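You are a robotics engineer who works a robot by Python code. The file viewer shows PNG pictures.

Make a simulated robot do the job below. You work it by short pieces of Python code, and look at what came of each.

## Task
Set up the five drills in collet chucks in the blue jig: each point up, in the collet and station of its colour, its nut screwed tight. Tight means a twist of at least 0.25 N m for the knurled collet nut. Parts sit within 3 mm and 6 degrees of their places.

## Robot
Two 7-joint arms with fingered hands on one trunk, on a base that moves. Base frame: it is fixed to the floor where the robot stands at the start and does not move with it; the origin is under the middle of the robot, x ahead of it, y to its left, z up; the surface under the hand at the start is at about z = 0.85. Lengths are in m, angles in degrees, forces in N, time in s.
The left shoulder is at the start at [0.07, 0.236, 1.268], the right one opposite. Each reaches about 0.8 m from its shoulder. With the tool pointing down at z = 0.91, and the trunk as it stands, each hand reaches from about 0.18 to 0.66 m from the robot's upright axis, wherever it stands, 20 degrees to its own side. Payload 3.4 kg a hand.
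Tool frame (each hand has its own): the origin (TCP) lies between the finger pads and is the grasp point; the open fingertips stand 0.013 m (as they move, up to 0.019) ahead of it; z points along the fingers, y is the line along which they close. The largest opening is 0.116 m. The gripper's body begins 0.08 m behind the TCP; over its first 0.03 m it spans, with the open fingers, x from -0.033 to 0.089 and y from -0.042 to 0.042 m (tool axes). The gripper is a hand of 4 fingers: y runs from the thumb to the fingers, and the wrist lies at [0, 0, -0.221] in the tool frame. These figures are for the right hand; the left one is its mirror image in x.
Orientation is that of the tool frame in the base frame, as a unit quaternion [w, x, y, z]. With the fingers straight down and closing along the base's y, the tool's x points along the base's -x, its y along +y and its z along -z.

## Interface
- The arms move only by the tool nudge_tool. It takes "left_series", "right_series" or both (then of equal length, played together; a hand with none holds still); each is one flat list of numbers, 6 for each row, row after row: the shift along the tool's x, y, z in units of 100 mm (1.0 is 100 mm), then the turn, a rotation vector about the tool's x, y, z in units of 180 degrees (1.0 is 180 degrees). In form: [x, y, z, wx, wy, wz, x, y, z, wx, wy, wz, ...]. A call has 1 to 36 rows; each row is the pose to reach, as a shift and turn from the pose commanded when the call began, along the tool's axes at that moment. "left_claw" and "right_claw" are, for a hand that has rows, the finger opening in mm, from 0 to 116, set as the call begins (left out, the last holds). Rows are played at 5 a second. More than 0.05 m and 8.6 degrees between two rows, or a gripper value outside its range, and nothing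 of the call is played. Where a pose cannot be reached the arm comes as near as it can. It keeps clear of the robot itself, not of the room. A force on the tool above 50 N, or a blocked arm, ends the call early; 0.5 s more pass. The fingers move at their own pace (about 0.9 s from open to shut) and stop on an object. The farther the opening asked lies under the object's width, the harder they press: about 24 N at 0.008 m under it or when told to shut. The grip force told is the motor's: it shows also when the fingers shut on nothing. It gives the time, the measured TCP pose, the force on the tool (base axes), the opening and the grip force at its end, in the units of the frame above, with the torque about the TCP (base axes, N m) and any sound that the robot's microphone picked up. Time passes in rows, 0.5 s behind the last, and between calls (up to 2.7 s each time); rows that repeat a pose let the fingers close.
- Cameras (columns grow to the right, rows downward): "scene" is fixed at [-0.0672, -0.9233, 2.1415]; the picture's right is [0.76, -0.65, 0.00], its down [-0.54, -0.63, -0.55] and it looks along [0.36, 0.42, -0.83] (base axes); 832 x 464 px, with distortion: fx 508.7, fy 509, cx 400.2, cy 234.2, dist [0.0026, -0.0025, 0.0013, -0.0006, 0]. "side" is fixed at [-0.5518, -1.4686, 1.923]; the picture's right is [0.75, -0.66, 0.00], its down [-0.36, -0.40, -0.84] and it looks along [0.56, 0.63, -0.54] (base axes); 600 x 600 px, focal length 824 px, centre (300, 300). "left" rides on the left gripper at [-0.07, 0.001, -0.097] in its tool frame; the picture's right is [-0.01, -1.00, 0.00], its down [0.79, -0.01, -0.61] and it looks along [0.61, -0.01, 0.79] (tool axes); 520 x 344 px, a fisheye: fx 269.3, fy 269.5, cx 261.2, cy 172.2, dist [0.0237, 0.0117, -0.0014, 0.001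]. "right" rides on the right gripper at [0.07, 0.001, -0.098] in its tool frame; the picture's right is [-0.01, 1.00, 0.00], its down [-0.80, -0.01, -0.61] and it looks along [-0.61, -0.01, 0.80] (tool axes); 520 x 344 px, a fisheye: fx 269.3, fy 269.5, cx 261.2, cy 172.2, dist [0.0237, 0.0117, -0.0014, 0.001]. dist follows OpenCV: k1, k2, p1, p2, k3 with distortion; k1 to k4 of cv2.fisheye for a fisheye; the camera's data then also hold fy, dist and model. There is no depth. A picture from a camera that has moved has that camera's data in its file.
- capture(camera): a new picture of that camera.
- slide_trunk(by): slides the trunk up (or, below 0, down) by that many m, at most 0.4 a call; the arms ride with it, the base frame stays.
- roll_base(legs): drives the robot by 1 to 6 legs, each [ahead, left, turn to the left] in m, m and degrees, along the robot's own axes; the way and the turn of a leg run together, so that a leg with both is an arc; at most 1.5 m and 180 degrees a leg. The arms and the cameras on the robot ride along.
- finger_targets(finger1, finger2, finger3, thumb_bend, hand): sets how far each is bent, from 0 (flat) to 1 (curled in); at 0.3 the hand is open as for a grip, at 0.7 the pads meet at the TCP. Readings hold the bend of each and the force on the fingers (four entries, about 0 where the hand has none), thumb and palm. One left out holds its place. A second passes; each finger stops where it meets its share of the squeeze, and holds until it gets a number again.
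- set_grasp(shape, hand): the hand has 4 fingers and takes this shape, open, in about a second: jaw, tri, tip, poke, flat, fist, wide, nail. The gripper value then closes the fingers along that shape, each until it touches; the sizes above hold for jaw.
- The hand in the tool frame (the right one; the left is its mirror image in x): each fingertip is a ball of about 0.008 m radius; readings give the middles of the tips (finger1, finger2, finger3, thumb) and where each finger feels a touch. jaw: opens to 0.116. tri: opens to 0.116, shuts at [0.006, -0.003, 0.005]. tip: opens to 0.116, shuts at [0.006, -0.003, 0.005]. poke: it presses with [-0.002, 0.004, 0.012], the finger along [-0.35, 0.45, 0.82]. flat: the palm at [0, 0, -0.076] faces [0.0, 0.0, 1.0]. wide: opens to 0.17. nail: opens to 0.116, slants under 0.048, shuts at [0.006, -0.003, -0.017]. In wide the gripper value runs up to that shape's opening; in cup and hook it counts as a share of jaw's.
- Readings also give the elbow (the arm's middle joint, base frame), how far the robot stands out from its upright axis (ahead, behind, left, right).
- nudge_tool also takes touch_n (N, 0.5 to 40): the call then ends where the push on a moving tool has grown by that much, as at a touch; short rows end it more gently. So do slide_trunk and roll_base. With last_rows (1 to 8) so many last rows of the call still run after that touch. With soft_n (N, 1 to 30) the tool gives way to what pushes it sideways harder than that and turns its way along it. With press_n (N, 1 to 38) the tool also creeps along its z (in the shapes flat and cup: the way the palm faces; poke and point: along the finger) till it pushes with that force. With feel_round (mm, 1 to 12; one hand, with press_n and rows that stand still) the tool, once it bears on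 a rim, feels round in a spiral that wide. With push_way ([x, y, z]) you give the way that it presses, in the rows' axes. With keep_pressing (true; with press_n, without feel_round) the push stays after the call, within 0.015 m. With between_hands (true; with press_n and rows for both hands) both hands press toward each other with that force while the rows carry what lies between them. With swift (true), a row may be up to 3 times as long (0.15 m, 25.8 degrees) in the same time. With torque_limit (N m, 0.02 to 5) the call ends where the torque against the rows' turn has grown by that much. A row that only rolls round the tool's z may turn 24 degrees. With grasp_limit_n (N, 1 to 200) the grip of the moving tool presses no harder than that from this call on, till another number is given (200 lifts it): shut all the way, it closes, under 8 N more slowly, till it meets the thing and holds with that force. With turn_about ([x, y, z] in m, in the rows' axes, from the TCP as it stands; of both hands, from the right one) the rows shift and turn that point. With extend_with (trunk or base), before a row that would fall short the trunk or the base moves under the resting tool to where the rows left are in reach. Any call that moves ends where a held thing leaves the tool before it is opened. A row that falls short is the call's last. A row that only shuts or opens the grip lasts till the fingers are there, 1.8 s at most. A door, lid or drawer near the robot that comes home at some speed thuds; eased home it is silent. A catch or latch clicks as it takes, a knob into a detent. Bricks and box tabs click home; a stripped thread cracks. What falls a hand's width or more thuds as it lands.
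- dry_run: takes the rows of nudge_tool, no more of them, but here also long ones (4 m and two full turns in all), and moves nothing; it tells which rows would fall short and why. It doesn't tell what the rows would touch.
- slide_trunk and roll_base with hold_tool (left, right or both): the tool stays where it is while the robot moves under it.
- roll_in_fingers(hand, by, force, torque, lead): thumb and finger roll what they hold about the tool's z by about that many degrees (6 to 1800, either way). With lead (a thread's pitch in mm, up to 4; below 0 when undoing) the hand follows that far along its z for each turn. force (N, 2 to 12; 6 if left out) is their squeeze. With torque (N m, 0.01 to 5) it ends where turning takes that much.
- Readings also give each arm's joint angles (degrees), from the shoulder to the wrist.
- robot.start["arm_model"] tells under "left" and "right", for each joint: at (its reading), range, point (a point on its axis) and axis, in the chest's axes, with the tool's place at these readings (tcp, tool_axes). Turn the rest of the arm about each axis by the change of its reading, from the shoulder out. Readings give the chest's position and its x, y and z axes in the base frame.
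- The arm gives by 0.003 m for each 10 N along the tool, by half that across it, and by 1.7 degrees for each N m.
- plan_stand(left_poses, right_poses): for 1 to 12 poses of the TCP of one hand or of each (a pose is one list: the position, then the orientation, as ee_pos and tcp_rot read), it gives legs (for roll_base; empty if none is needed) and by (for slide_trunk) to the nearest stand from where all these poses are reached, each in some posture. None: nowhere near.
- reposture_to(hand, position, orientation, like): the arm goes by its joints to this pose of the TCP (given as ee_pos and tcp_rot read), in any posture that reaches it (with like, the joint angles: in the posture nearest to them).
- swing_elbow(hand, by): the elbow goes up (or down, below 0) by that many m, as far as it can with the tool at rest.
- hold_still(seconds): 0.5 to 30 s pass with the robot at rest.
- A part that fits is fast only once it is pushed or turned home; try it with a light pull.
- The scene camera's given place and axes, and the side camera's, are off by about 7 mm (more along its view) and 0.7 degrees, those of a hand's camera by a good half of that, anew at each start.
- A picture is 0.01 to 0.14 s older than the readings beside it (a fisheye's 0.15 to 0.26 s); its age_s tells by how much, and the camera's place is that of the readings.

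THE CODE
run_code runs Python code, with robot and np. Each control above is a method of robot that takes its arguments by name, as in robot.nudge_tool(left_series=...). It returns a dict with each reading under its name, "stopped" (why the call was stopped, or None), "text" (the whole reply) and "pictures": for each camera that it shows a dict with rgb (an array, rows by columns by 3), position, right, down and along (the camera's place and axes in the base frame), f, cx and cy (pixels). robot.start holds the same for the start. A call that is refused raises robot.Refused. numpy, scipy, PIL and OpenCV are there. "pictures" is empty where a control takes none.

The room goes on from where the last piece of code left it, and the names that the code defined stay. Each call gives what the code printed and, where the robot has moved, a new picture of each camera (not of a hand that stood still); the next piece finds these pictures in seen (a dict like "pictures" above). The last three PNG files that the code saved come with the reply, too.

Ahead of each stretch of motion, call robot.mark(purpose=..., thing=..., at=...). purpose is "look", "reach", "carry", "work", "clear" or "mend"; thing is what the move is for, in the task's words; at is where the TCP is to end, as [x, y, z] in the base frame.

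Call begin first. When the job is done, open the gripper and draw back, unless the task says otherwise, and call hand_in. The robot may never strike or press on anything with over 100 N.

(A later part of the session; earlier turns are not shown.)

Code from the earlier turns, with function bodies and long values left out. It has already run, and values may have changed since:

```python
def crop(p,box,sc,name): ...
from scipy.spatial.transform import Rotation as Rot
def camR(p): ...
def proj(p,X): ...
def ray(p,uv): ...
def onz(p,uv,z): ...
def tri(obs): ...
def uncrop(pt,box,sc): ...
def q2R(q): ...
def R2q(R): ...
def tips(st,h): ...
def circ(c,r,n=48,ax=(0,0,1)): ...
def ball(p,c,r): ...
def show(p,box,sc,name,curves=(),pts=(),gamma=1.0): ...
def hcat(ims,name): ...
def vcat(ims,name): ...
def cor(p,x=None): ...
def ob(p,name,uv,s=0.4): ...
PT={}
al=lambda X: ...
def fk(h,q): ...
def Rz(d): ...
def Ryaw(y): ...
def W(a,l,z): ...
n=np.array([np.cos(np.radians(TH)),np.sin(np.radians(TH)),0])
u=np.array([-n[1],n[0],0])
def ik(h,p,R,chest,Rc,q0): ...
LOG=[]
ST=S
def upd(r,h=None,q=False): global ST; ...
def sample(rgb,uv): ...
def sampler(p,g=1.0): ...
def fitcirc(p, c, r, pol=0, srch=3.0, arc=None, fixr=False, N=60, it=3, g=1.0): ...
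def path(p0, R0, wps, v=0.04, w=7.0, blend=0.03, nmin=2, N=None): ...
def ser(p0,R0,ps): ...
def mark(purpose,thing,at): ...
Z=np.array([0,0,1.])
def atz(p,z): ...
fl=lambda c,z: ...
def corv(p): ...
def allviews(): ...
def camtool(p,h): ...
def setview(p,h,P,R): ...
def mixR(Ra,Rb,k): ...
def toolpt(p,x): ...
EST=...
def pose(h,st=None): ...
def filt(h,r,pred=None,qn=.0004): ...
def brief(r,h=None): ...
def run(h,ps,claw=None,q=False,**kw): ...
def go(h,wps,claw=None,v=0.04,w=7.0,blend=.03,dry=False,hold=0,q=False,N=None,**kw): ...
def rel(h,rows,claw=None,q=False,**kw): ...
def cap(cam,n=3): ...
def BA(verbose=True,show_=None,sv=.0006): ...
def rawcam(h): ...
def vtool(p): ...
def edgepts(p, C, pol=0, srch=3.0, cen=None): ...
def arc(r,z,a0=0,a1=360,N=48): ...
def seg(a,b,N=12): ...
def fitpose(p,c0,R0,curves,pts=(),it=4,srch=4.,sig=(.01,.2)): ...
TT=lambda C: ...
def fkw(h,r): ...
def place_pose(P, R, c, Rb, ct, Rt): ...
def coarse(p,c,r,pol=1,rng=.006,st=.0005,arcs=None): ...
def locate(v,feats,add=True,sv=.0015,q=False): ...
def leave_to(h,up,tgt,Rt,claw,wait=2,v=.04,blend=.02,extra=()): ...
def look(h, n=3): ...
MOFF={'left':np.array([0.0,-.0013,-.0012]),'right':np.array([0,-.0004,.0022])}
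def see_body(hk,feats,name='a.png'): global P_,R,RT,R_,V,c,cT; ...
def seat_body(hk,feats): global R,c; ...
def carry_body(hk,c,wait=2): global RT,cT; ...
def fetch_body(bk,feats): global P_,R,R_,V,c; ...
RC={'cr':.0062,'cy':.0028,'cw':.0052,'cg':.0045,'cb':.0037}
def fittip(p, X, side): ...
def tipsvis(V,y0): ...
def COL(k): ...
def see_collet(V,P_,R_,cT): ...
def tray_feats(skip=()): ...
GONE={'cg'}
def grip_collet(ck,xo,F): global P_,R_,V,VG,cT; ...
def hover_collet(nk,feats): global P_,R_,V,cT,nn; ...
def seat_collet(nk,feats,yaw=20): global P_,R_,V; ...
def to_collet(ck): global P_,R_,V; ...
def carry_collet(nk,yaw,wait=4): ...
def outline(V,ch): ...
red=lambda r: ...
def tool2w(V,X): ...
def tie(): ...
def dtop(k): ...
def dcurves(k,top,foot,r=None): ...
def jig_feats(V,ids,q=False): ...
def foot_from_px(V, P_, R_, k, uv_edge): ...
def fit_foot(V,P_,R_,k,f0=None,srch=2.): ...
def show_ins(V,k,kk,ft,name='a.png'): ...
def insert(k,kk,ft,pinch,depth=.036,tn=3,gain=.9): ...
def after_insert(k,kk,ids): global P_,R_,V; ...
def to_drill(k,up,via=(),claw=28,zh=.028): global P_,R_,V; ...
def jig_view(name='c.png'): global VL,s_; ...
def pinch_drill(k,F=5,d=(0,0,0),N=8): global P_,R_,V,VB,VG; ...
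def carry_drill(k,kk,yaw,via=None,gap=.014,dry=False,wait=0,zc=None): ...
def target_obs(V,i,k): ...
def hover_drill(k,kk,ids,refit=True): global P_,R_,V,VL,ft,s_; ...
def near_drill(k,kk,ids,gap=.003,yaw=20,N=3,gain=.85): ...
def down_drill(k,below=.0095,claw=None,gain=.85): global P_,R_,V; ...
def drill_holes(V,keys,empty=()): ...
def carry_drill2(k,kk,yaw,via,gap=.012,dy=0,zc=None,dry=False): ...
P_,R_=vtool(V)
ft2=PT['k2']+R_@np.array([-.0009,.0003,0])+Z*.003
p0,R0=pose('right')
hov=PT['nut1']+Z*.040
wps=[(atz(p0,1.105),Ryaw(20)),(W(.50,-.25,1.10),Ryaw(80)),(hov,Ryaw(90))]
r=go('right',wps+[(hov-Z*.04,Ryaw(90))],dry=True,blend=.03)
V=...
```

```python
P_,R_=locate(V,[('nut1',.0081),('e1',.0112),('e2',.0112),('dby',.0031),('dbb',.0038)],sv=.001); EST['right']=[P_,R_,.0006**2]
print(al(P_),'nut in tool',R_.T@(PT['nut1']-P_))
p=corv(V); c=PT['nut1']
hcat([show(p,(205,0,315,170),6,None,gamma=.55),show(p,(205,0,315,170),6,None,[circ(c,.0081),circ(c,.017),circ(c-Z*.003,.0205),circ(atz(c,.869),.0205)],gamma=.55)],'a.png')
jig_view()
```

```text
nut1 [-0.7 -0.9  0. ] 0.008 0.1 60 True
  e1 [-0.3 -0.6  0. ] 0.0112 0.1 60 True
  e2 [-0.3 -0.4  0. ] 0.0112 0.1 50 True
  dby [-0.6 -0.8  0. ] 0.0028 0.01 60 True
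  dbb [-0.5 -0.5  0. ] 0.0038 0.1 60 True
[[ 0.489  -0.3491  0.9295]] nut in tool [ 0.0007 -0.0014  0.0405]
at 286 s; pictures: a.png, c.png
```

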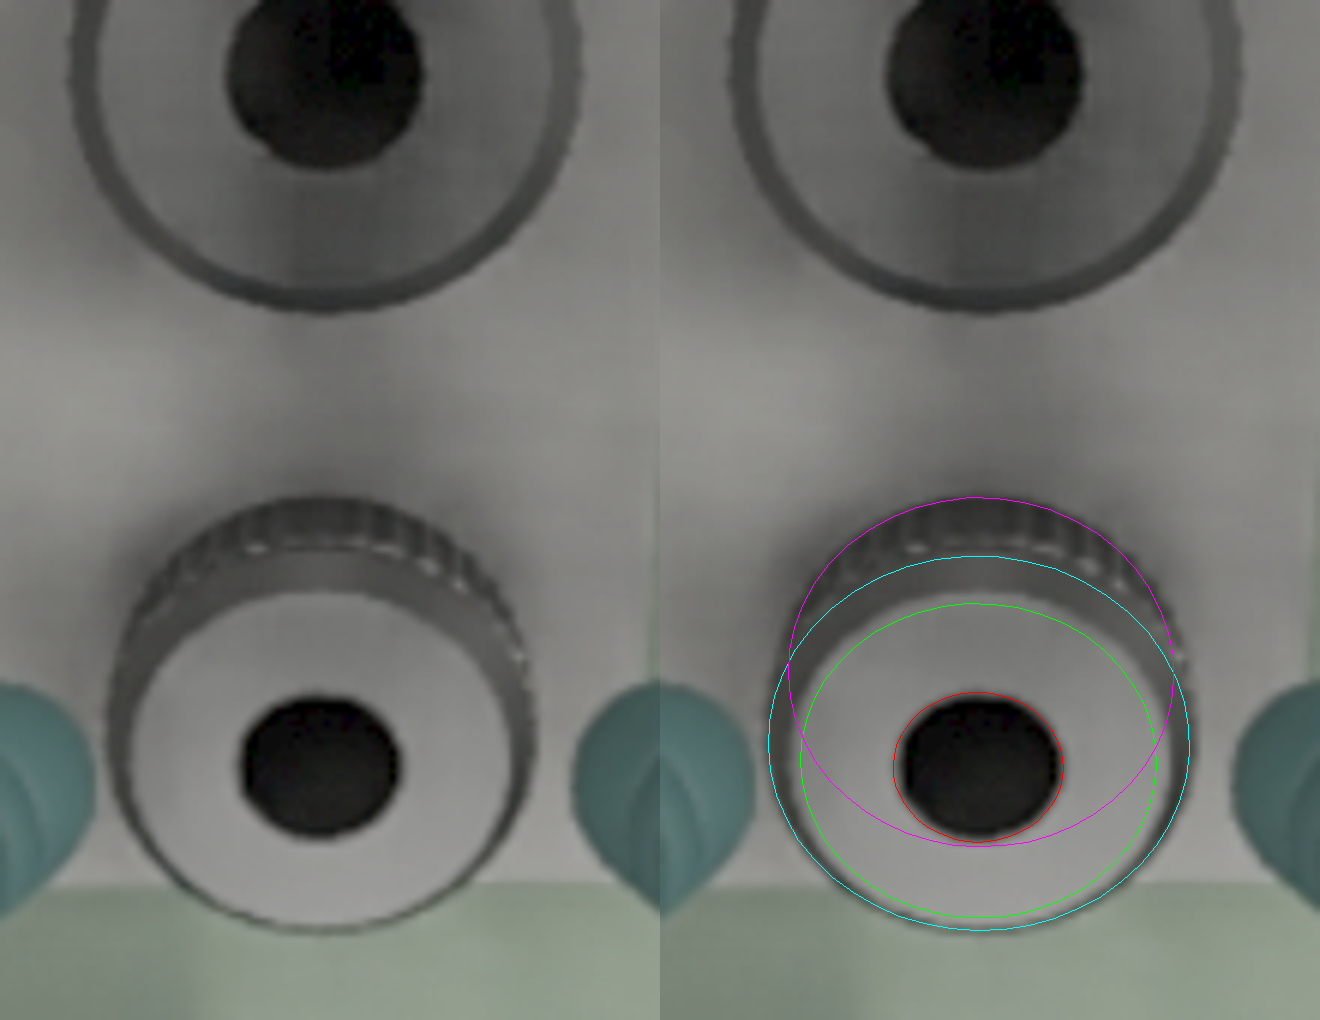

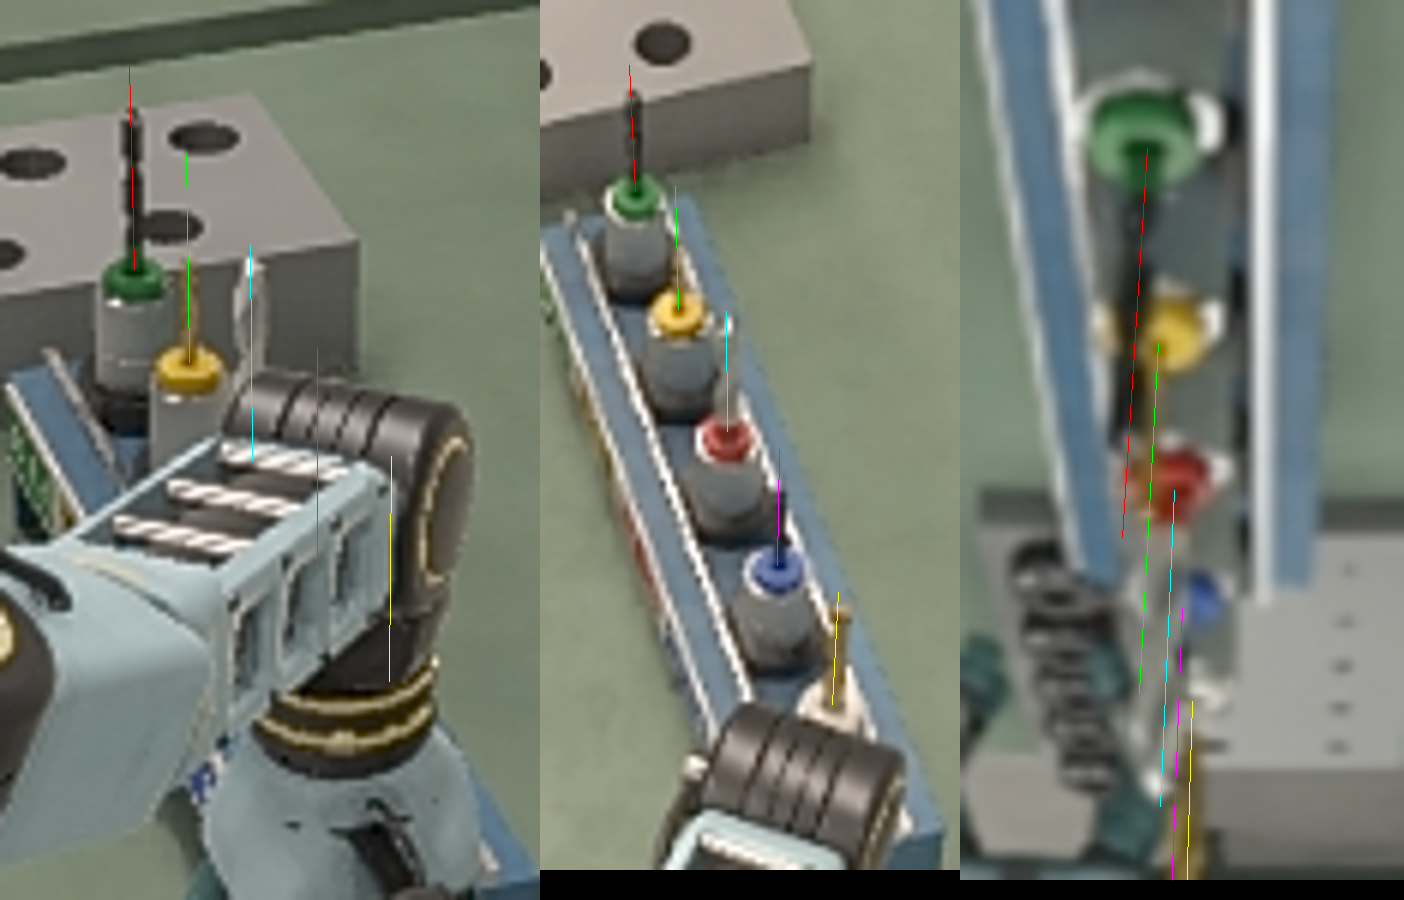

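```python
tab={}
for r in LOG:
    for h in ('left','right'):
        f=r.get(h+'_fingertips')
        if f is None: continue
        ff=r[h+'_finger forces']; key=(h,r[h+'_shape'],round(r[h+'_gripper_width'],3),max(ff)>1)
        f=np.array(f); tab[key]=(np.abs(f[:,1]).round(4),f[:,2].round(4),ff,r[h+'_bend'])
for k in sorted(tab,key=lambda k:(k[3],k[2])): print(k,tab[k])
c,r_,e,m=fitcirc(p,PT['nut1'],.018,pol=-1,srch=2); print('top flat',al(c-PT['nut1'])*1000,r_,e,m)
az=-90
for dz in (.003,.0045,.006):
    c2,r2,e,m=fitcirc(p,PT['nut1']-Z*dz,.021,pol=1,srch=2,arc=[(-15,30),(150,195)]); print(dz,al(c2-PT['nut1'])*1000,r2,e,m)
print(ST['text'])
```

```text
8, 0.0173, 0.0169]), array([0.0046, 0.0046, 0.0054, 0.0042]), [0.0, 0.0, 0.0, 0.0, 0.1, 0.0], [0.64, 0.64, 0.64, 0.63])
('right', 'tip', 0.021, False) (array([0.0198, 0.0194, 0.0192, 0.0196]), array([0.0049, 0.0047, 0.0051, 0.0049]), [0.0, 0.1, 0.0, 0.1, 0.0, 0.1], [0.62, 0.63, 0.63, 0.63])
('right', 'tip', 0.022, False) (array([0.0191, 0.0193, 0.0187, 0.0194]), array([0.0052, 0.0037, 0.0046, 0.0053]), [0.1, 0.0, 0.0, 0.0, 0.0, 0.0], [0.63, 0.63, 0.63, 0.62])
('right', 'tip', 0.024, False) (array([0.02  , 0.0209, 0.0212, 0.0211]), array([0.005 , 0.0047, 0.0047, 0.0047]), [0.0, 0.0, 0.0, 0.0, 0.0, 0.1], [0.61, 0.61, 0.61, 0.62])
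('right', 'tip', 0.025, False) (array([0.0206, 0.0204, 0.0196, 0.0203]), array([0.0048, 0.005 , 0.0046, 0.0039]), [0.0, 0.0, 0.1, 0.1, 0.1, 0.0], [0.62, 0.62, 0.62, 0.61])
('right', 'tip', 0.026, False) (array([0.021 , 0.0204, 0.0208, 0.0214]), array([0.0043, 0.0051, 0.0053, 0.0048]), [0.0, 0.1, 0.0, 0.1, 0.0, 0.0], [0.61, 0.61, 0.61, 0.61])
('right', 'tip', 0.033, False) (array([0.0249, 0.0246, 0.0247, 0.0253]), array([0.005 , 0.005 , 0.0049, 0.005 ]), [0.0, 0.1, 0.1, 0.0, 0.1, 0.0], [0.58, 0.58, 0.59, 0.59])
('right', 'tip', 0.034, False) (array([0.0233, 0.0232, 0.0239, 0.0259]), array([0.0051, 0.0047, 0.0048, 0.0059]), [0.0, 0.1, 0.0, 0.0, 0.1, 0.1], [0.59, 0.59, 0.59, 0.58])
('right', 'tri', 0.035, False) (array([0.0265, 0.0259, 0.0258, 0.0267]), array([0.0046, 0.0047, 0.0052, 0.0044]), [0.0, 0.0, 0.1, 0.1, 0.1, 0.0], [0.58, 0.58, 0.58, 0.58])
('right', 'tip', 0.038, False) (array([0.0266, 0.0266, 0.0265, 0.0271]), array([0.0057, 0.0046, 0.0043, 0.0043]), [0.0, 0.0, 0.1, 0.1, 0.0, 0.0], [0.57, 0.57, 0.57, 0.57])
('right', 'tip', 0.04, False) (array([0.0295, 0.0276, 0.0282, 0.0273]), array([0.003 , 0.0046, 0.005 , 0.0044]), [0.0, 0.0, 0.0, 0.1, 0.0, 0.1], [0.56, 0.57, 0.56, 0.56])
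('right', 'tip', 0.041, False) (array([0.028 , 0.028 , 0.0283, 0.0281]), array([0.0046, 0.0052, 0.0049, 0.0039]), [0.0, 0.0, 0.1, 0.1, 0.0, 0.0], [0.56, 0.56, 0.56, 0.56])
('right', 'tip', 0.043, False) (array([0.0288, 0.0288, 0.0287, 0.03  ]), array([0.0039, 0.0053, 0.0042, 0.0039]), [0.0, 0.1, 0.0, 0.0, 0.0, 0.1], [0.55, 0.56, 0.56, 0.54])
('left', 'jaw', 0.044, False) (array([0.0301, 0.0301, 0.03  , 0.03  ]), array([0.0055, 0.0054, 0.0051, 0.0046]), [0.0, 0.0, 0.1, 0.1, 0.1, 0.1], [0.55, 0.55, 0.55, 0.55])
('left', 'jaw', 0.045, False) (array([0.0312, 0.0308, 0.031 , 0.031 ]), array([0.0054, 0.0047, 0.0057, 0.0046]), [0.0, 0.1, 0.0, 0.1, 0.1, 0.0], [0.54, 0.54, 0.54, 0.54])
('left', 'jaw', 0.046, False) (array([0.0313, 0.0308, 0.0312, 0.0316]), array([0.0042, 0.0032, 0.0051, 0.0058]), [0.0, 0.0, 0.0, 0.0, 0.1, 0.0], [0.54, 0.54, 0.54, 0.54])
('left', 'jaw', 0.1, False) (array([0.0587, 0.058 , 0.0585, 0.0586]), array([0.0031, 0.0052, 0.0048, 0.0051]), [0.1, 0.1, 0.0, 0.1, 0.0, 0.1], [0.36, 0.36, 0.35, 0.35])
('left', 'jaw', 0.116, False) (array([0.0654, 0.0661, 0.0659, 0.0661]), array([0.0045, 0.005 , 0.0053, 0.0047]), [0.0, 0.0, 0.1, 0.0, 0.0, 0.0], [0.3, 0.3, 0.3, 0.3])
('right', 'jaw', 0.116, False) (array([0.0657, 0.0657, 0.0664, 0.0652]), array([0.0056, 0.0051, 0.0056, 0.0041]), [0.0, 0.1, 0.0, 0.0, 0.0, 0.0], [0.3, 0.3, 0.3, 0.3])
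('right', 'tri', 0.116, False) (array([0.0657, 0.0657, 0.0664, 0.0652]), array([0.0056, 0.0051, 0.0056, 0.0041]), [0.0, 0.1, 0.1, 0.0, 0.0, 0.0], [0.3, 0.3, 0.3, 0.3])
('right', 'tip', 0.116, False) (array([0.0639, 0.0635, 0.0643, 0.0646]), array([0.0046, 0.0055, 0.0055, 0.0054]), [0.0, 0.0, 0.0, 0.1, 0.0, 0.0], [0.31, 0.31, 0.31, 0.3])
('right', 'tip', 0.0, True) (array([0.0103, 0.0071, 0.006 , 0.0069]), array([0.0047, 0.0031, 0.004 , 0.0043]), [4.0, 0.0, 0.1, 0.1, 4.1, 0.1], [0.69, 0.7, 0.71, 0.7])
('right', 'tip', 0.001, True) (array([0.012 , 0.0074, 0.0053, 0.0073]), array([0.0052, 0.0039, 0.0048, 0.0041]), [4.3, 0.0, 0.0, 0.0, 4.1, 0.0], [0.67, 0.71, 0.71, 0.7])
('right', 'tip', 0.002, True) (array([0.0133, 0.0081, 0.0051, 0.0113]), array([0.0044, 0.0037, 0.0049, 0.0046]), [3.7, 0.0, 0.0, 0.1, 3.5, 0.0], [0.67, 0.7, 0.71, 0.69])
('right', 'tip', 0.003, True) (array([0.012 , 0.0081, 0.0038, 0.0113]), array([0.0049, 0.0037, 0.0047, 0.0046]), [5.0, 0.0, 0.0, 0.1, 4.9, 0.0], [0.67, 0.7, 0.72, 0.68])
('left', 'jaw', 0.004, True) (array([0.0094, 0.0002, 0.006 , 0.0013]), array([ 0.003 , -0.0004,  0.002 ,  0.0002]), [31.9, 40.4, 33.7, 0.0, 34.5, 0.0], [0.7, 0.75, 0.71, 0.78])
('right', 'tip', 0.004, True) (array([0.0133, 0.0081, 0.0051, 0.0113]), array([0.0044, 0.0037, 0.0049, 0.0046]), [4.6, 0.0, 0.0, 0.1, 4.4, 0.0], [0.67, 0.7, 0.71, 0.68])
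('left', 'jaw', 0.005, True) (array([0.0099, 0.0051, 0.0057, 0.0048]), array([0.0032, 0.0022, 0.0027, 0.003 ]), [15.5, 12.4, 16.7, 0.1, 17.8, 0.1], [0.69, 0.72, 0.71, 0.74])
('left', 'jaw', 0.006, True) (array([0.0089, 0.0033, 0.0057, 0.0045]), array([0.0031, 0.0014, 0.002 , 0.0006]), [30.5, 26.4, 28.8, 0.0, 30.3, 0.0], [0.69, 0.73, 0.72, 0.78])
('left', 'jaw', 0.007, True) (array([0.008 , 0.0087, 0.0119, 0.0064]), array([0.0028, 0.0043, 0.0041, 0.0023]), [11.7, 12.1, 13.9, 0.0, 12.8, 0.1], [0.7, 0.7, 0.68, 0.69])
('left', 'jaw', 0.008, True) (array([0.008 , 0.0082, 0.0107, 0.0064]), array([0.0028, 0.0026, 0.0021, 0.0023]), [13.2, 13.3, 16.4, 0.1, 14.6, 0.0], [0.71, 0.7, 0.69, 0.69])
('left', 'jaw', 0.009, True) (array([0.0103, 0.0107, 0.0119, 0.0087]), array([0.0036, 0.0034, 0.0041, 0.0038]), [7.6, 7.8, 9.3, 0.0, 7.3, 0.0], [0.69, 0.68, 0.68, 0.68])
('left', 'jaw', 0.012, True) (array([0.0127, 0.0151, 0.0088, 0.0129]), array([0.005 , 0.0034, 0.0036, 0.0035]), [5.5, 0.1, 3.8, 0.0, 4.4, 0.0], [0.66, 0.66, 0.7, 0.66])
('right', 'tip', 0.013, True) (array([0.0169, 0.0041, 0.0079, 0.0181]), array([0.0038, 0.0057, 0.0053, 0.0038]), [6.9, 0.0, 0.0, 0.1, 7.1, 0.0], [0.64, 0.72, 0.7, 0.62])
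('right', 'tip', 0.014, True) (array([0.0157, 0.0036, 0.0069, 0.0167]), array([0.0038, 0.004 , 0.0039, 0.0039]), [10.0, 0.1, 0.1, 0.0, 11.9, 0.0], [0.65, 0.72, 0.71, 0.63])
('right', 'tip', 0.015, True) (array([0.0184, 0.0049, 0.0065, 0.018 ]), array([0.004 , 0.0039, 0.004 , 0.0044]), [6.7, 0.1, 0.0, 0.0, 5.5, 0.1], [0.64, 0.72, 0.71, 0.62])
('right', 'tip', 0.016, True) (array([0.0158, 0.006 , 0.0061, 0.0194]), array([0.0037, 0.0039, 0.0039, 0.0037]), [7.4, 0.0, 0.0, 0.1, 6.0, 0.1], [0.65, 0.71, 0.71, 0.61])
top flat [[-0.1148 -0.1416  0.    ]] 0.018053272876868722 0.10274575135644998 60
0.003 [[-0.1614 -0.5628 -3.    ]] 0.02103564626186815 0.10337019629433711 16
0.0045 [[-0.1302  0.1977 -4.5   ]] 0.021257770914704974 0.1052988847496231 16
0.006 [[-0.0856  0.9477 -6.    ]] 0.021492812594969754 0.09911575736758271 16
t: 285.9
left_ee_pos: [0.6804, 0.1098, 1.1456]
left_tcp_rot: [0.001, -0.551, 0.835, -0.003]
left_force: [0.8, -0.3, 0.2]
left_ft_torque: [0.02, 0.01, 0.0]
left_gripper_width: 0.1001
left_grasp_force: 0.2
left_shape: jaw
left_bend: [0.36, 0.36, 0.35, 0.35]
left_finger forces: [0.1, 0.1, 0.0, 0.1, 0.0, 0.1]
left_fingertips: [[-0.0191, 0.0587, 0.0031], [0.0189, 0.058, 0.0052], [0.0192, -0.0585, 0.0048], [-0.0193, -0.0586, 0.0051]]
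left_joint angles: [94.7, 79.9, -77.5, 99.0, -86.5, 106.3, 20.0]
left_elbow: [0.4453, 0.2893, 1.2811]
right_ee_pos: [0.3096, -0.5155, 0.9273]
right_tcp_rot: [0.002, -0.547, 0.837, -0.001]
right_force: [0.2, 0.4, -0.2]
right_ft_torque: [0.0, -0.01, -0.02]
right_gripper_width: 0.0327
right_grasp_force: 0.1
right_shape: tip
right_bend: [0.58, 0.58, 0.59, 0.59]
right_finger forces: [0.0, 0.1, 0.1, 0.0, 0.1, 0.0]
right_fingertips: [[0.0197, 0.0249, 0.005], [-0.0184, 0.0246, 0.005], [-0.0192, -0.0247, 0.0049], [0.0189, -0.0253, 0.005]]
right_joint angles: [60.8, 80.5, -84.0, 129.7, -108.9, 75.5, 51.4]
right_elbow: [0.0351, -0.6247, 1.2345]
right joints allow a turn about the tool's z of: [120.0, -220.0]
trunk travel left (down, up): [-0.776, 0.164]
robot x, y, heading: [0.1132, -0.1126, -23.6]
stands out: [0.501, 0.263, 0.561, 0.566]
chest position: [0.1151, -0.1126, 1.2671]
chest axes: [[0.9166, -0.3999, -0.0019], [0.3999, 0.9166, -0.0002], [0.0018, -0.0005, 1.0]]
at 286 s; pictures: none, as the robot has not moved
```

```python
def tips(): print('  tips',ST['right_fingertips'],'\n  ff',ST['right_finger forces'],'\n  touch',ST.get('right_touch'))
def nut_in_tool(V,z0=-.0025):
    # fit top flat and hole of the held nut, at height z0 in the tool
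    p=corv(V); P_,R_=vtool(V); c0=P_+R_@np.array([0,0,z0])
    c1,r1,e1,m1=fitcirc(p,coarse(p,c0,.008,rng=.004),.008,pol=1,srch=2)
    print('  hole in tool',R_.T@(c1-P_),round(r1,5),round(e1,2),m1)
    return c1
tg=PT['nut1']-Z*.0025; tg=tg+.15*atz(P_-tg,0)
go('right',[(tg,Ryaw(90))],N=5)
V=look('right',4); P_,R_=locate(V,[('nut1',.0081),('e1',.0112),('e2',.0112),('dby',.0029),('dbb',.0038)],sv=.001); EST['right']=[P_,R_,.0006**2]
print('nut in tool',R_.T@(PT['nut1']-P_))
```

```text
t=288.1 stop=None
 right est=[ 0.4901 -0.3499  0.8857] read=[ 0.4899 -0.3502  0.8842] yaw=89.9 tilt=-0.1,0.0 F(alz)=[-0.5  0.2 -0.7] T=[-0.04 -0.02  0.03] w=0.0327 g=0.0 q=[59, 77, -90, 124, -114, 70, 52]
  nut1 [-0.6  0.3  0. ] 0.0081 0.1 60 True
  e1 [-0.7  0.3  0. ] 0.0112 0.12 35 False
  e2 [-0.7  0.4  0. ] 0.0112 0.11 60 True
  dby [-1.1 -0.   0. ] 0.0029 0.08 60 True
  dbb [-1.1  0.4  0. ] 0.0038 0.09 60 True
nut in tool [-0.0006 -0.0003 -0.0031]
at 288 s; pictures: scene, right, side
```

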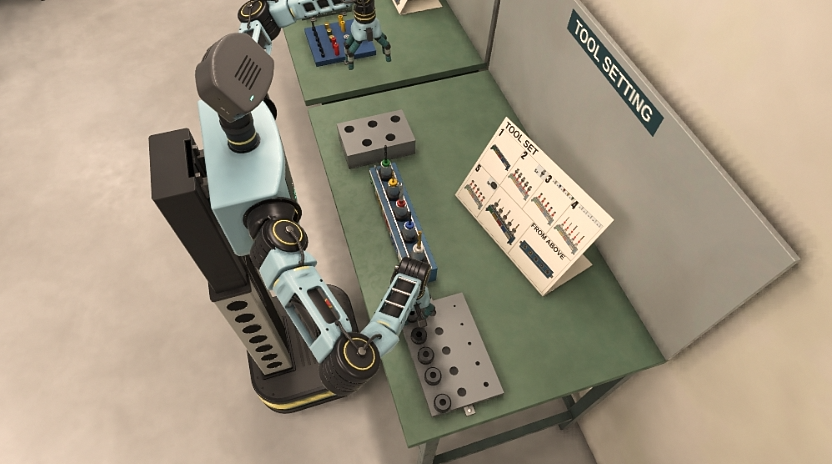

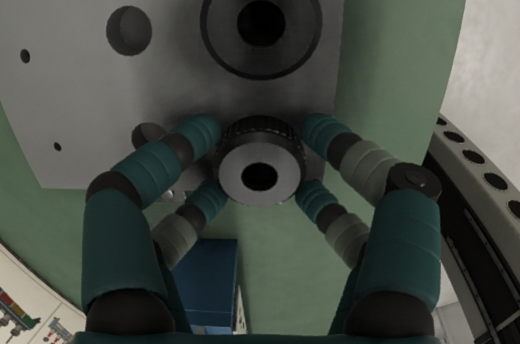

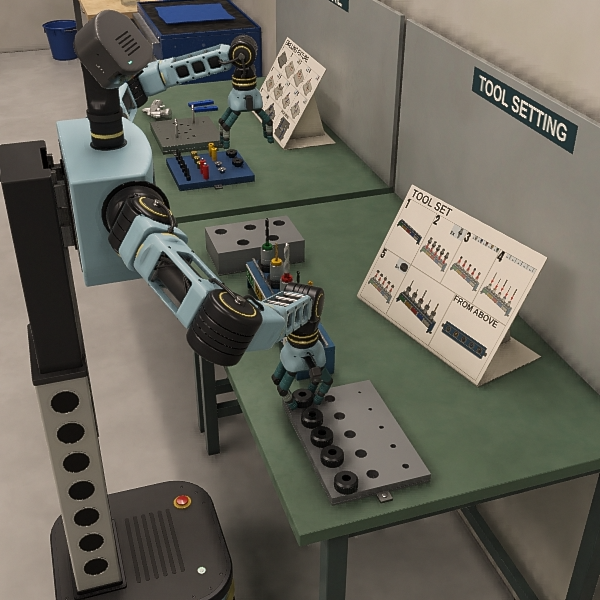

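```python
VB=V; GONE.add('nut1')
rel('right',[(0,0,0)]*4,claw=0,grasp_limit_n=14); tips()
V=look('right',4); P_,R_=locate(V,[('e2',.0112),('dby',.0029),('dbb',.0038)],sv=.001); EST['right']=[P_,R_,.0006**2]
c1=nut_in_tool(V,(R_.T@(PT['nut1']-P_))[2])
hcat([show(v,(170,95,350,250),4,None,gamma=.55) for v in (VB,V)],'a.png')
```

```text
t=289.2 stop=None
 right est=[ 0.4901 -0.3504  0.8853] read=[ 0.49   -0.3504  0.8838] yaw=89.8 tilt=-0.2,0.0 F(alz)m=[0.  0.1 0.2] T=[-0.01 -0.    0.  ] w=0.0207 g=9.8 q=[59, 77, -90, 124, -114, 70, 52]
  tips [[0.0194, 0.0175, 0.005], [-0.0194, 0.0174, 0.0044], [-0.0188, -0.0177, 0.0036], [0.0193, -0.0169, 0.0044]] 
  ff [8.9, 8.1, 7.7, 0.0, 8.3, 0.1] 
  touch [[0.0151, 0.0136, 0.0051], [-0.0141, 0.0142, 0.0036], [-0.0149, -0.0143, 0.0042], [0.015, -0.0134, 0.0039]]
  e2 [-1.5 -0.2  0. ] 0.0112 0.1 60 True
  dby [-1.6 -0.5  0. ] 0.0029 0.1 60 True
  dbb [-1.6 -0.3  0. ] 0.0038 0.1 60 True
  hole in tool [-0.0012  0.0007 -0.0034] 0.00808 0.1 60
at 289 s; pictures: scene, right, side, a.png
```

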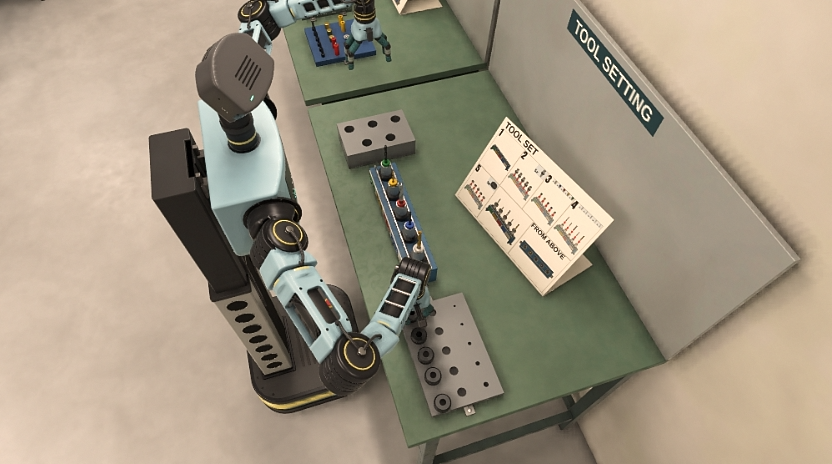

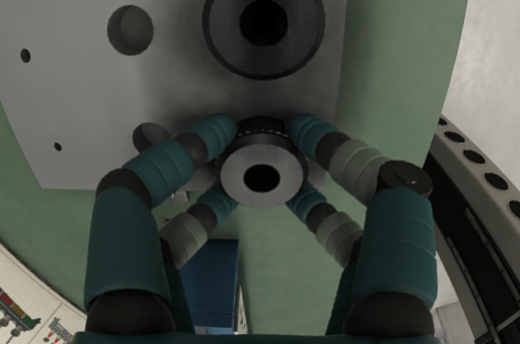

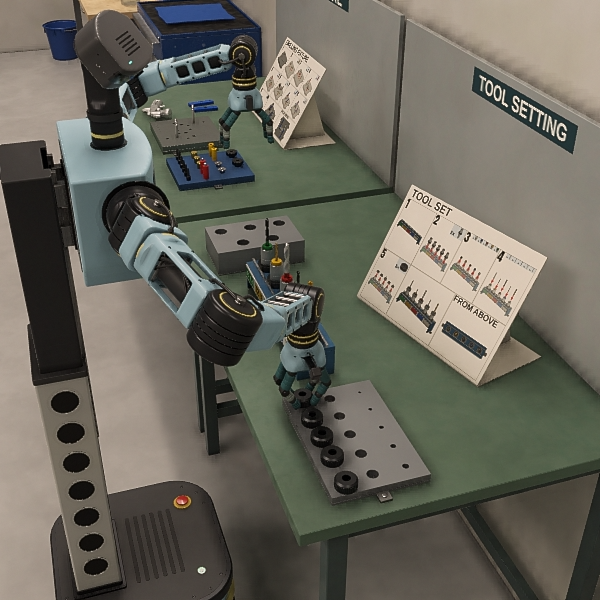

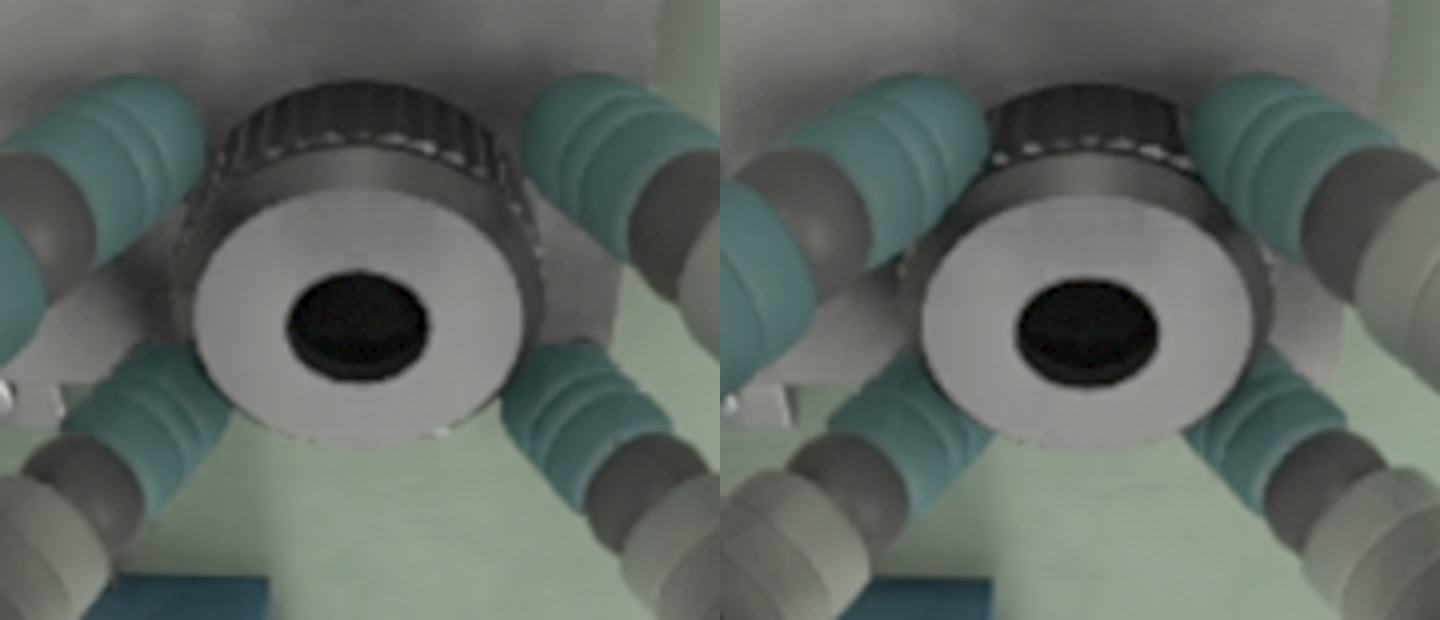

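```python
NT=np.array([-.0012,.0007,-.0034])   # middle of the held nut's top, as the camera sees it in the tool
TIPZ={1:1.055,2:1.031,3:1.070,4:1.042,5:1.062}; KEY={1:'g',2:'y',3:'r',4:'b',5:'w'}; COL={1:'green',2:'yellow',3:'red',4:'blue',5:'white'}
def carry_nut(i,y0,y1,gap=.008,dry=False,zc=1.112):
    p0,R0=pose('right'); Rt=Ryaw(y1); tg=atz(PT['k%d'%i],TIPZ[i]+gap+.020)-Rt@NT
    L1=zc-p0[2]; L2=np.linalg.norm((tg-p0)[:2]); L3=zc-tg[2]; f=lambda s:y0+(y1-y0)*s
    a=p0+Z*.035; S=L1-.035+L2+L3*.5
    wps=[(a,R0),(atz(p0,zc),Ryaw(f((L1-.035)/S))),(atz(tg,zc),Ryaw(f((L1-.035+L2)/S))),(tg,Rt)]
    if dry: return go('right',wps+[(atz(tg,.985),Rt)],dry=True,v=.04,w=8.2,blend=.035)
    mark('carry','nut for the %s drill'%COL[i],tg)
    go('right',wps,v=.04,w=8.2,blend=.035); tips()
r=carry_nut(1,90,300,dry=True)
if 'every row' in r['text']:
    carry_nut(1,90,300)
    V=look('right',6)
```

```text
33 rows: right hand would fall short: row 26, 27, 28, 29, 30, 31, 32, 33 (row 26: the arm would meet the robot's body; short by 0.005 m and 63.0 degrees; another posture of the arm reaches the last pose; with extend_with the robot looks for a place from which the rows are in reach)
at 289 s; pictures: scene, side
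```

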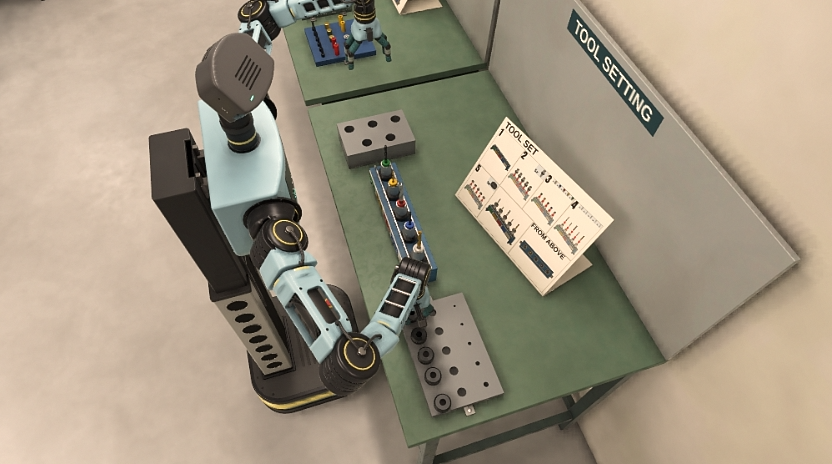

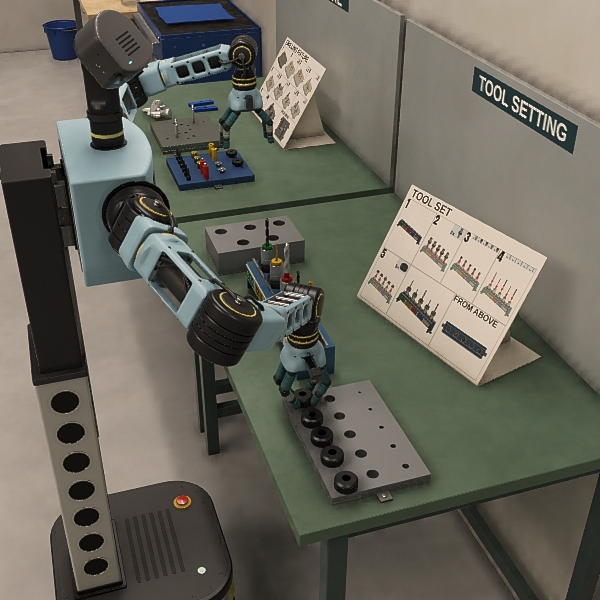

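```python
def ser(p0,R0,ps):
    out=[]; prev=np.zeros(3)
    for p,R in ps:
        v=Rot.from_matrix(R0.T@R).as_rotvec(); a=np.linalg.norm(v)
        if a>1e-6:
            v=min([v/a*(a+2*np.pi*k) for k in(-1,0,1)],key=lambda w:np.linalg.norm(w-prev))
        prev=v; out+=list(R0.T@(p-p0)*10)+list(v/np.pi)
    return [float(x) for x in out]
for y1 in (260,285,300,320): r=carry_nut(1,90,y1,dry=True)
```

```text
28 rows: every row is in reach
31 rows: every row is in reach
33 rows: every row is in reach
35 rows: every row is in reach
at 289 s; pictures: scene, side
```

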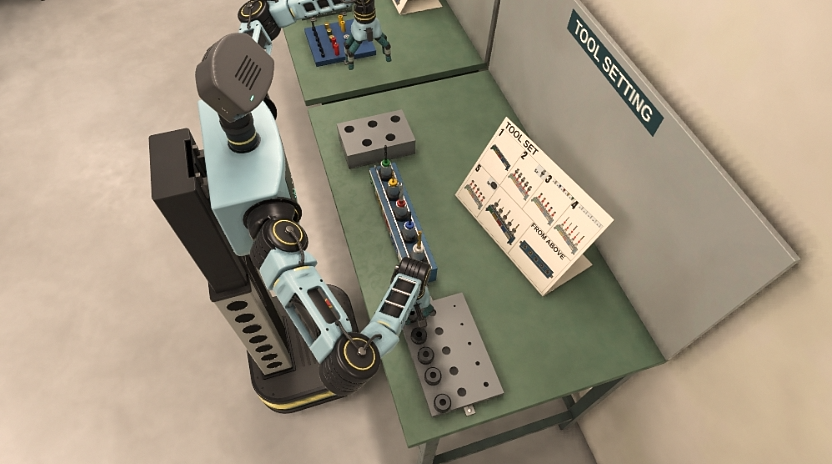

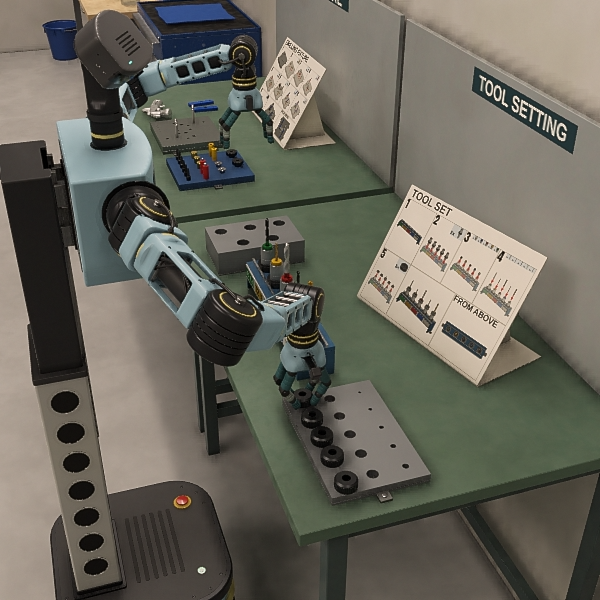

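```python
carry_nut(1,90,300)
V=look('right',6); p=corv(V) if False else cor(V)
show(p,(170,40,350,220),6,'a.png',[circ(PT['k1'],.012),circ(PT['n1'],.0155),np.array([PT['k1'],atz(PT['k1'],TIPZ[1])])],gamma=.6)
```

```text
t=296.5 stop=None
 right est=[0.5502 0.0973 1.0798] read=[0.5502 0.0972 1.0801] yaw=-60.0 tilt=0.0,0.0 F(alz)=[-0.9 -0.3 -0.3] T=[ 0.04 -0.    0.  ] w=0.0207 g=13.9 q=[90, -14, -84, 68, -92, 95, -128]
  tips [[0.0186, 0.0177, 0.0046], [-0.0194, 0.0174, 0.0044], [-0.0186, -0.0169, 0.0042], [0.0193, -0.0169, 0.0044]] 
  ff [14.0, 14.3, 13.2, 0.0, 14.1, 0.0] 
  touch [[0.0146, 0.014, 0.0037], [-0.0145, 0.0142, 0.0039], [-0.0152, -0.0135, 0.0036], [0.015, -0.0124, 0.0041]]
at 296 s; pictures: scene, right, side, a.png
```

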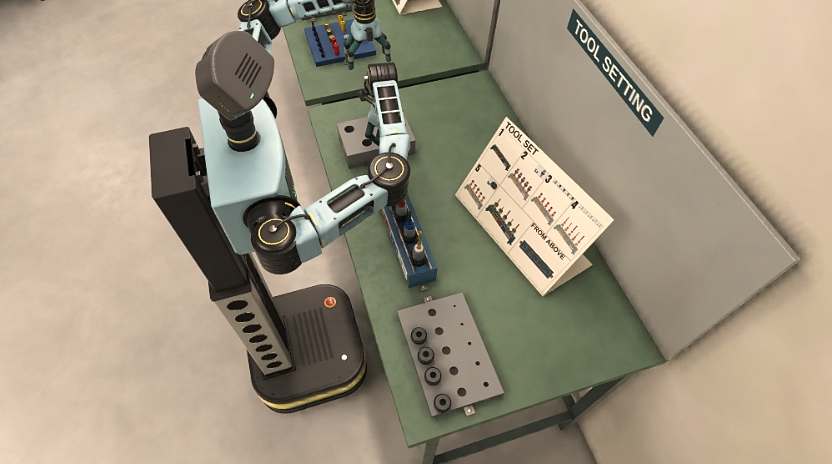

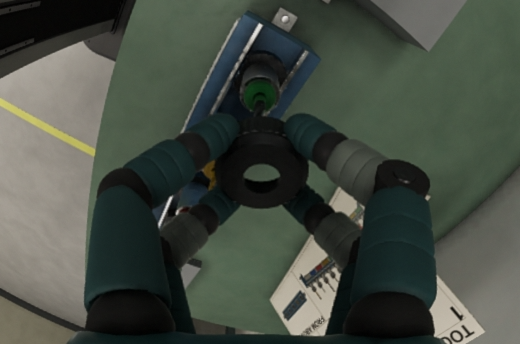

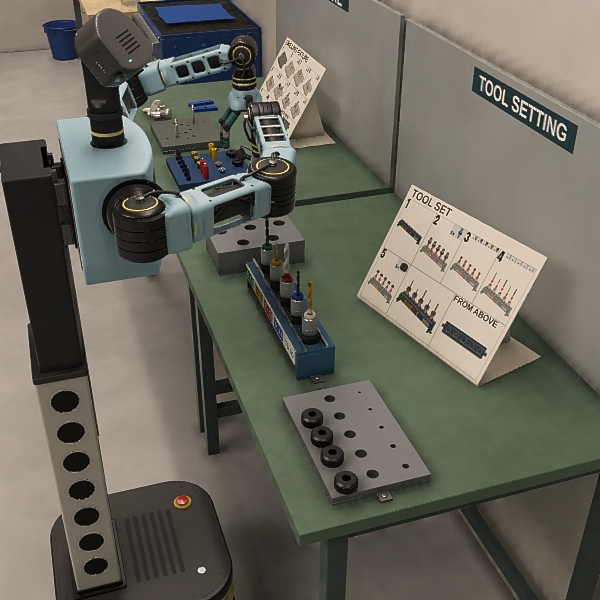

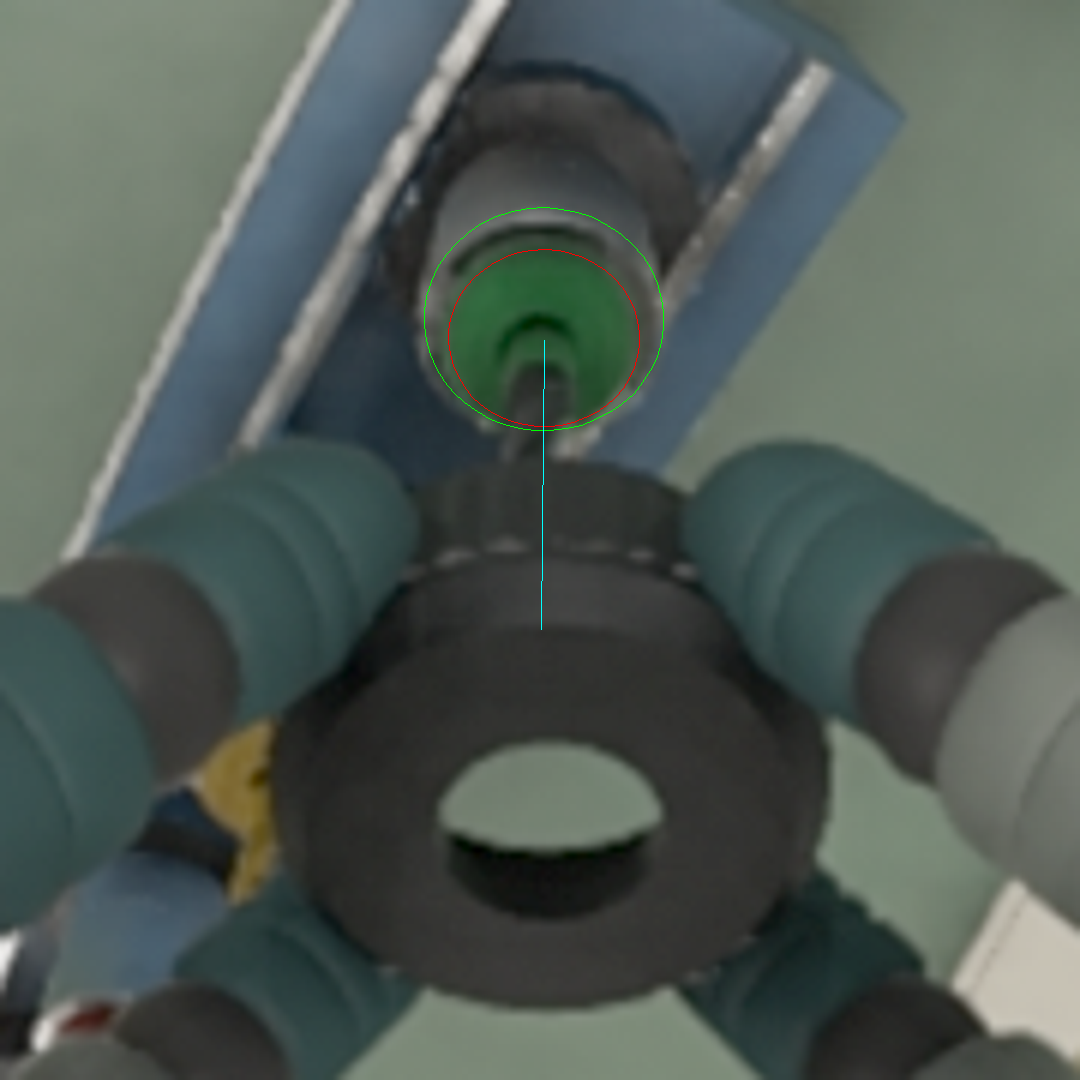

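```python
def chuck_fit(V,i,half=100,name='a.png'):
    # the chuck's axis as seen from this view (uncorrected pose), and the offset of the held nut from it
    global P_,R_,NT
    p=cor(V); P_,R_=vtool(V) if False else (None,None)
print(MOFF)
```

```text
{'left': array([ 0.    , -0.0013, -0.0012]), 'right': array([ 0.    , -0.0004,  0.0022])}
at 296 s; pictures: none, as the robot has not moved
```

```python
def chuck_fit(V,i,name='a.png',refit=True,rng=.006):
    # the chuck's axis as seen from this view, and the offset of the held nut from it
    global NT,P_,R_
    p=cor(V); P_,R_=camtool(p,'right'); k=PT['k%d'%i]; nn=PT['n%d'%i]
    if refit:
        c1,r1,e1,m1=fitcirc(p,P_+R_@NT,.0081,pol=0,srch=2,fixr=True)
        print('  hole in tool',(R_.T@(c1-P_)).round(4),round(e1,2),m1)
        if e1<.3 and m1>30: NT=np.r_[(R_.T@(c1-P_))[:2],NT[2]]
    d=p['position']-k; az=np.degrees(np.arctan2(d@u,d@n))
    # outline of the coloured head: near arc of its foot, side arcs of its top
    im=p['rgb'].astype(float)+6; ch=im/im.sum(2,keepdims=True)
    q=dict(p); q['rgb']=np.clip((ch-1/3)*500+128,0,255)
    a1=coarse(q,nn,.012,pol=0,rng=rng,arcs=(az-70,az+70))
    ca,_,ea,ma=fitcirc(q,a1,.012,pol=0,srch=1.5,arc=(az-75,az+75),fixr=True)
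    cb,_,eb,mb=fitcirc(q,atz(ca,k[2]),.012,pol=0,srch=1.5,arc=[(az-125,az-80),(az+80,az+125)],fixr=True)
    cc,_,ec,mc=fitcirc(p,ca,.0155,pol=0,srch=1.5,arc=(az-120,az+120),fixr=True)
    nt=P_+R_@NT
    for nm,c,e,m in(('foot',ca,ea,ma),('top',cb,eb,mb),('nose',cc,ec,mc)): print('  ',nm,'chuck-nut in tool mm',(R_.T@(c-nt)*1000).round(1),round(e,2),m,' vs map',(al(c-k)[0]*1000).round(1)[:2])
    print('  map: chuck-nut in tool',(R_.T@(k-nt)*1000).round(1))
    uv=proj(p,k)[0]; box=(int(uv[0])-36,int(uv[1])-40,int(uv[0])+36,int(uv[1])+35)
    hcat([show(p,box,9,None,gamma=.55),show(p,box,9,None,[circ(ca,.012),circ(cb,.012),circ(cc,.0155),circ(atz(nt,k[2]),.002)],gamma=.55)],name)
    return ca,cb,cc,nt
ca,cb,cc,nt=chuck_fit(V,1)
```

```text
hole in tool [ 0.0001  0.0009 -0.0034] 0.62 15
   foot chuck-nut in tool mm [ -5.7  -1.8 103.6] 0.11 25  vs map [ 0.5 -1.9]
   top chuck-nut in tool mm [-2.9 -1.9 97. ] 0.28 16  vs map [-0.9  0.4]
   nose chuck-nut in tool mm [ -5.7  -2.3 103.6] 0.29 38  vs map [ 0.1 -2.1]
  map: chuck-nut in tool [-3.7 -1.3 97. ]
at 296 s; pictures: a.png
```

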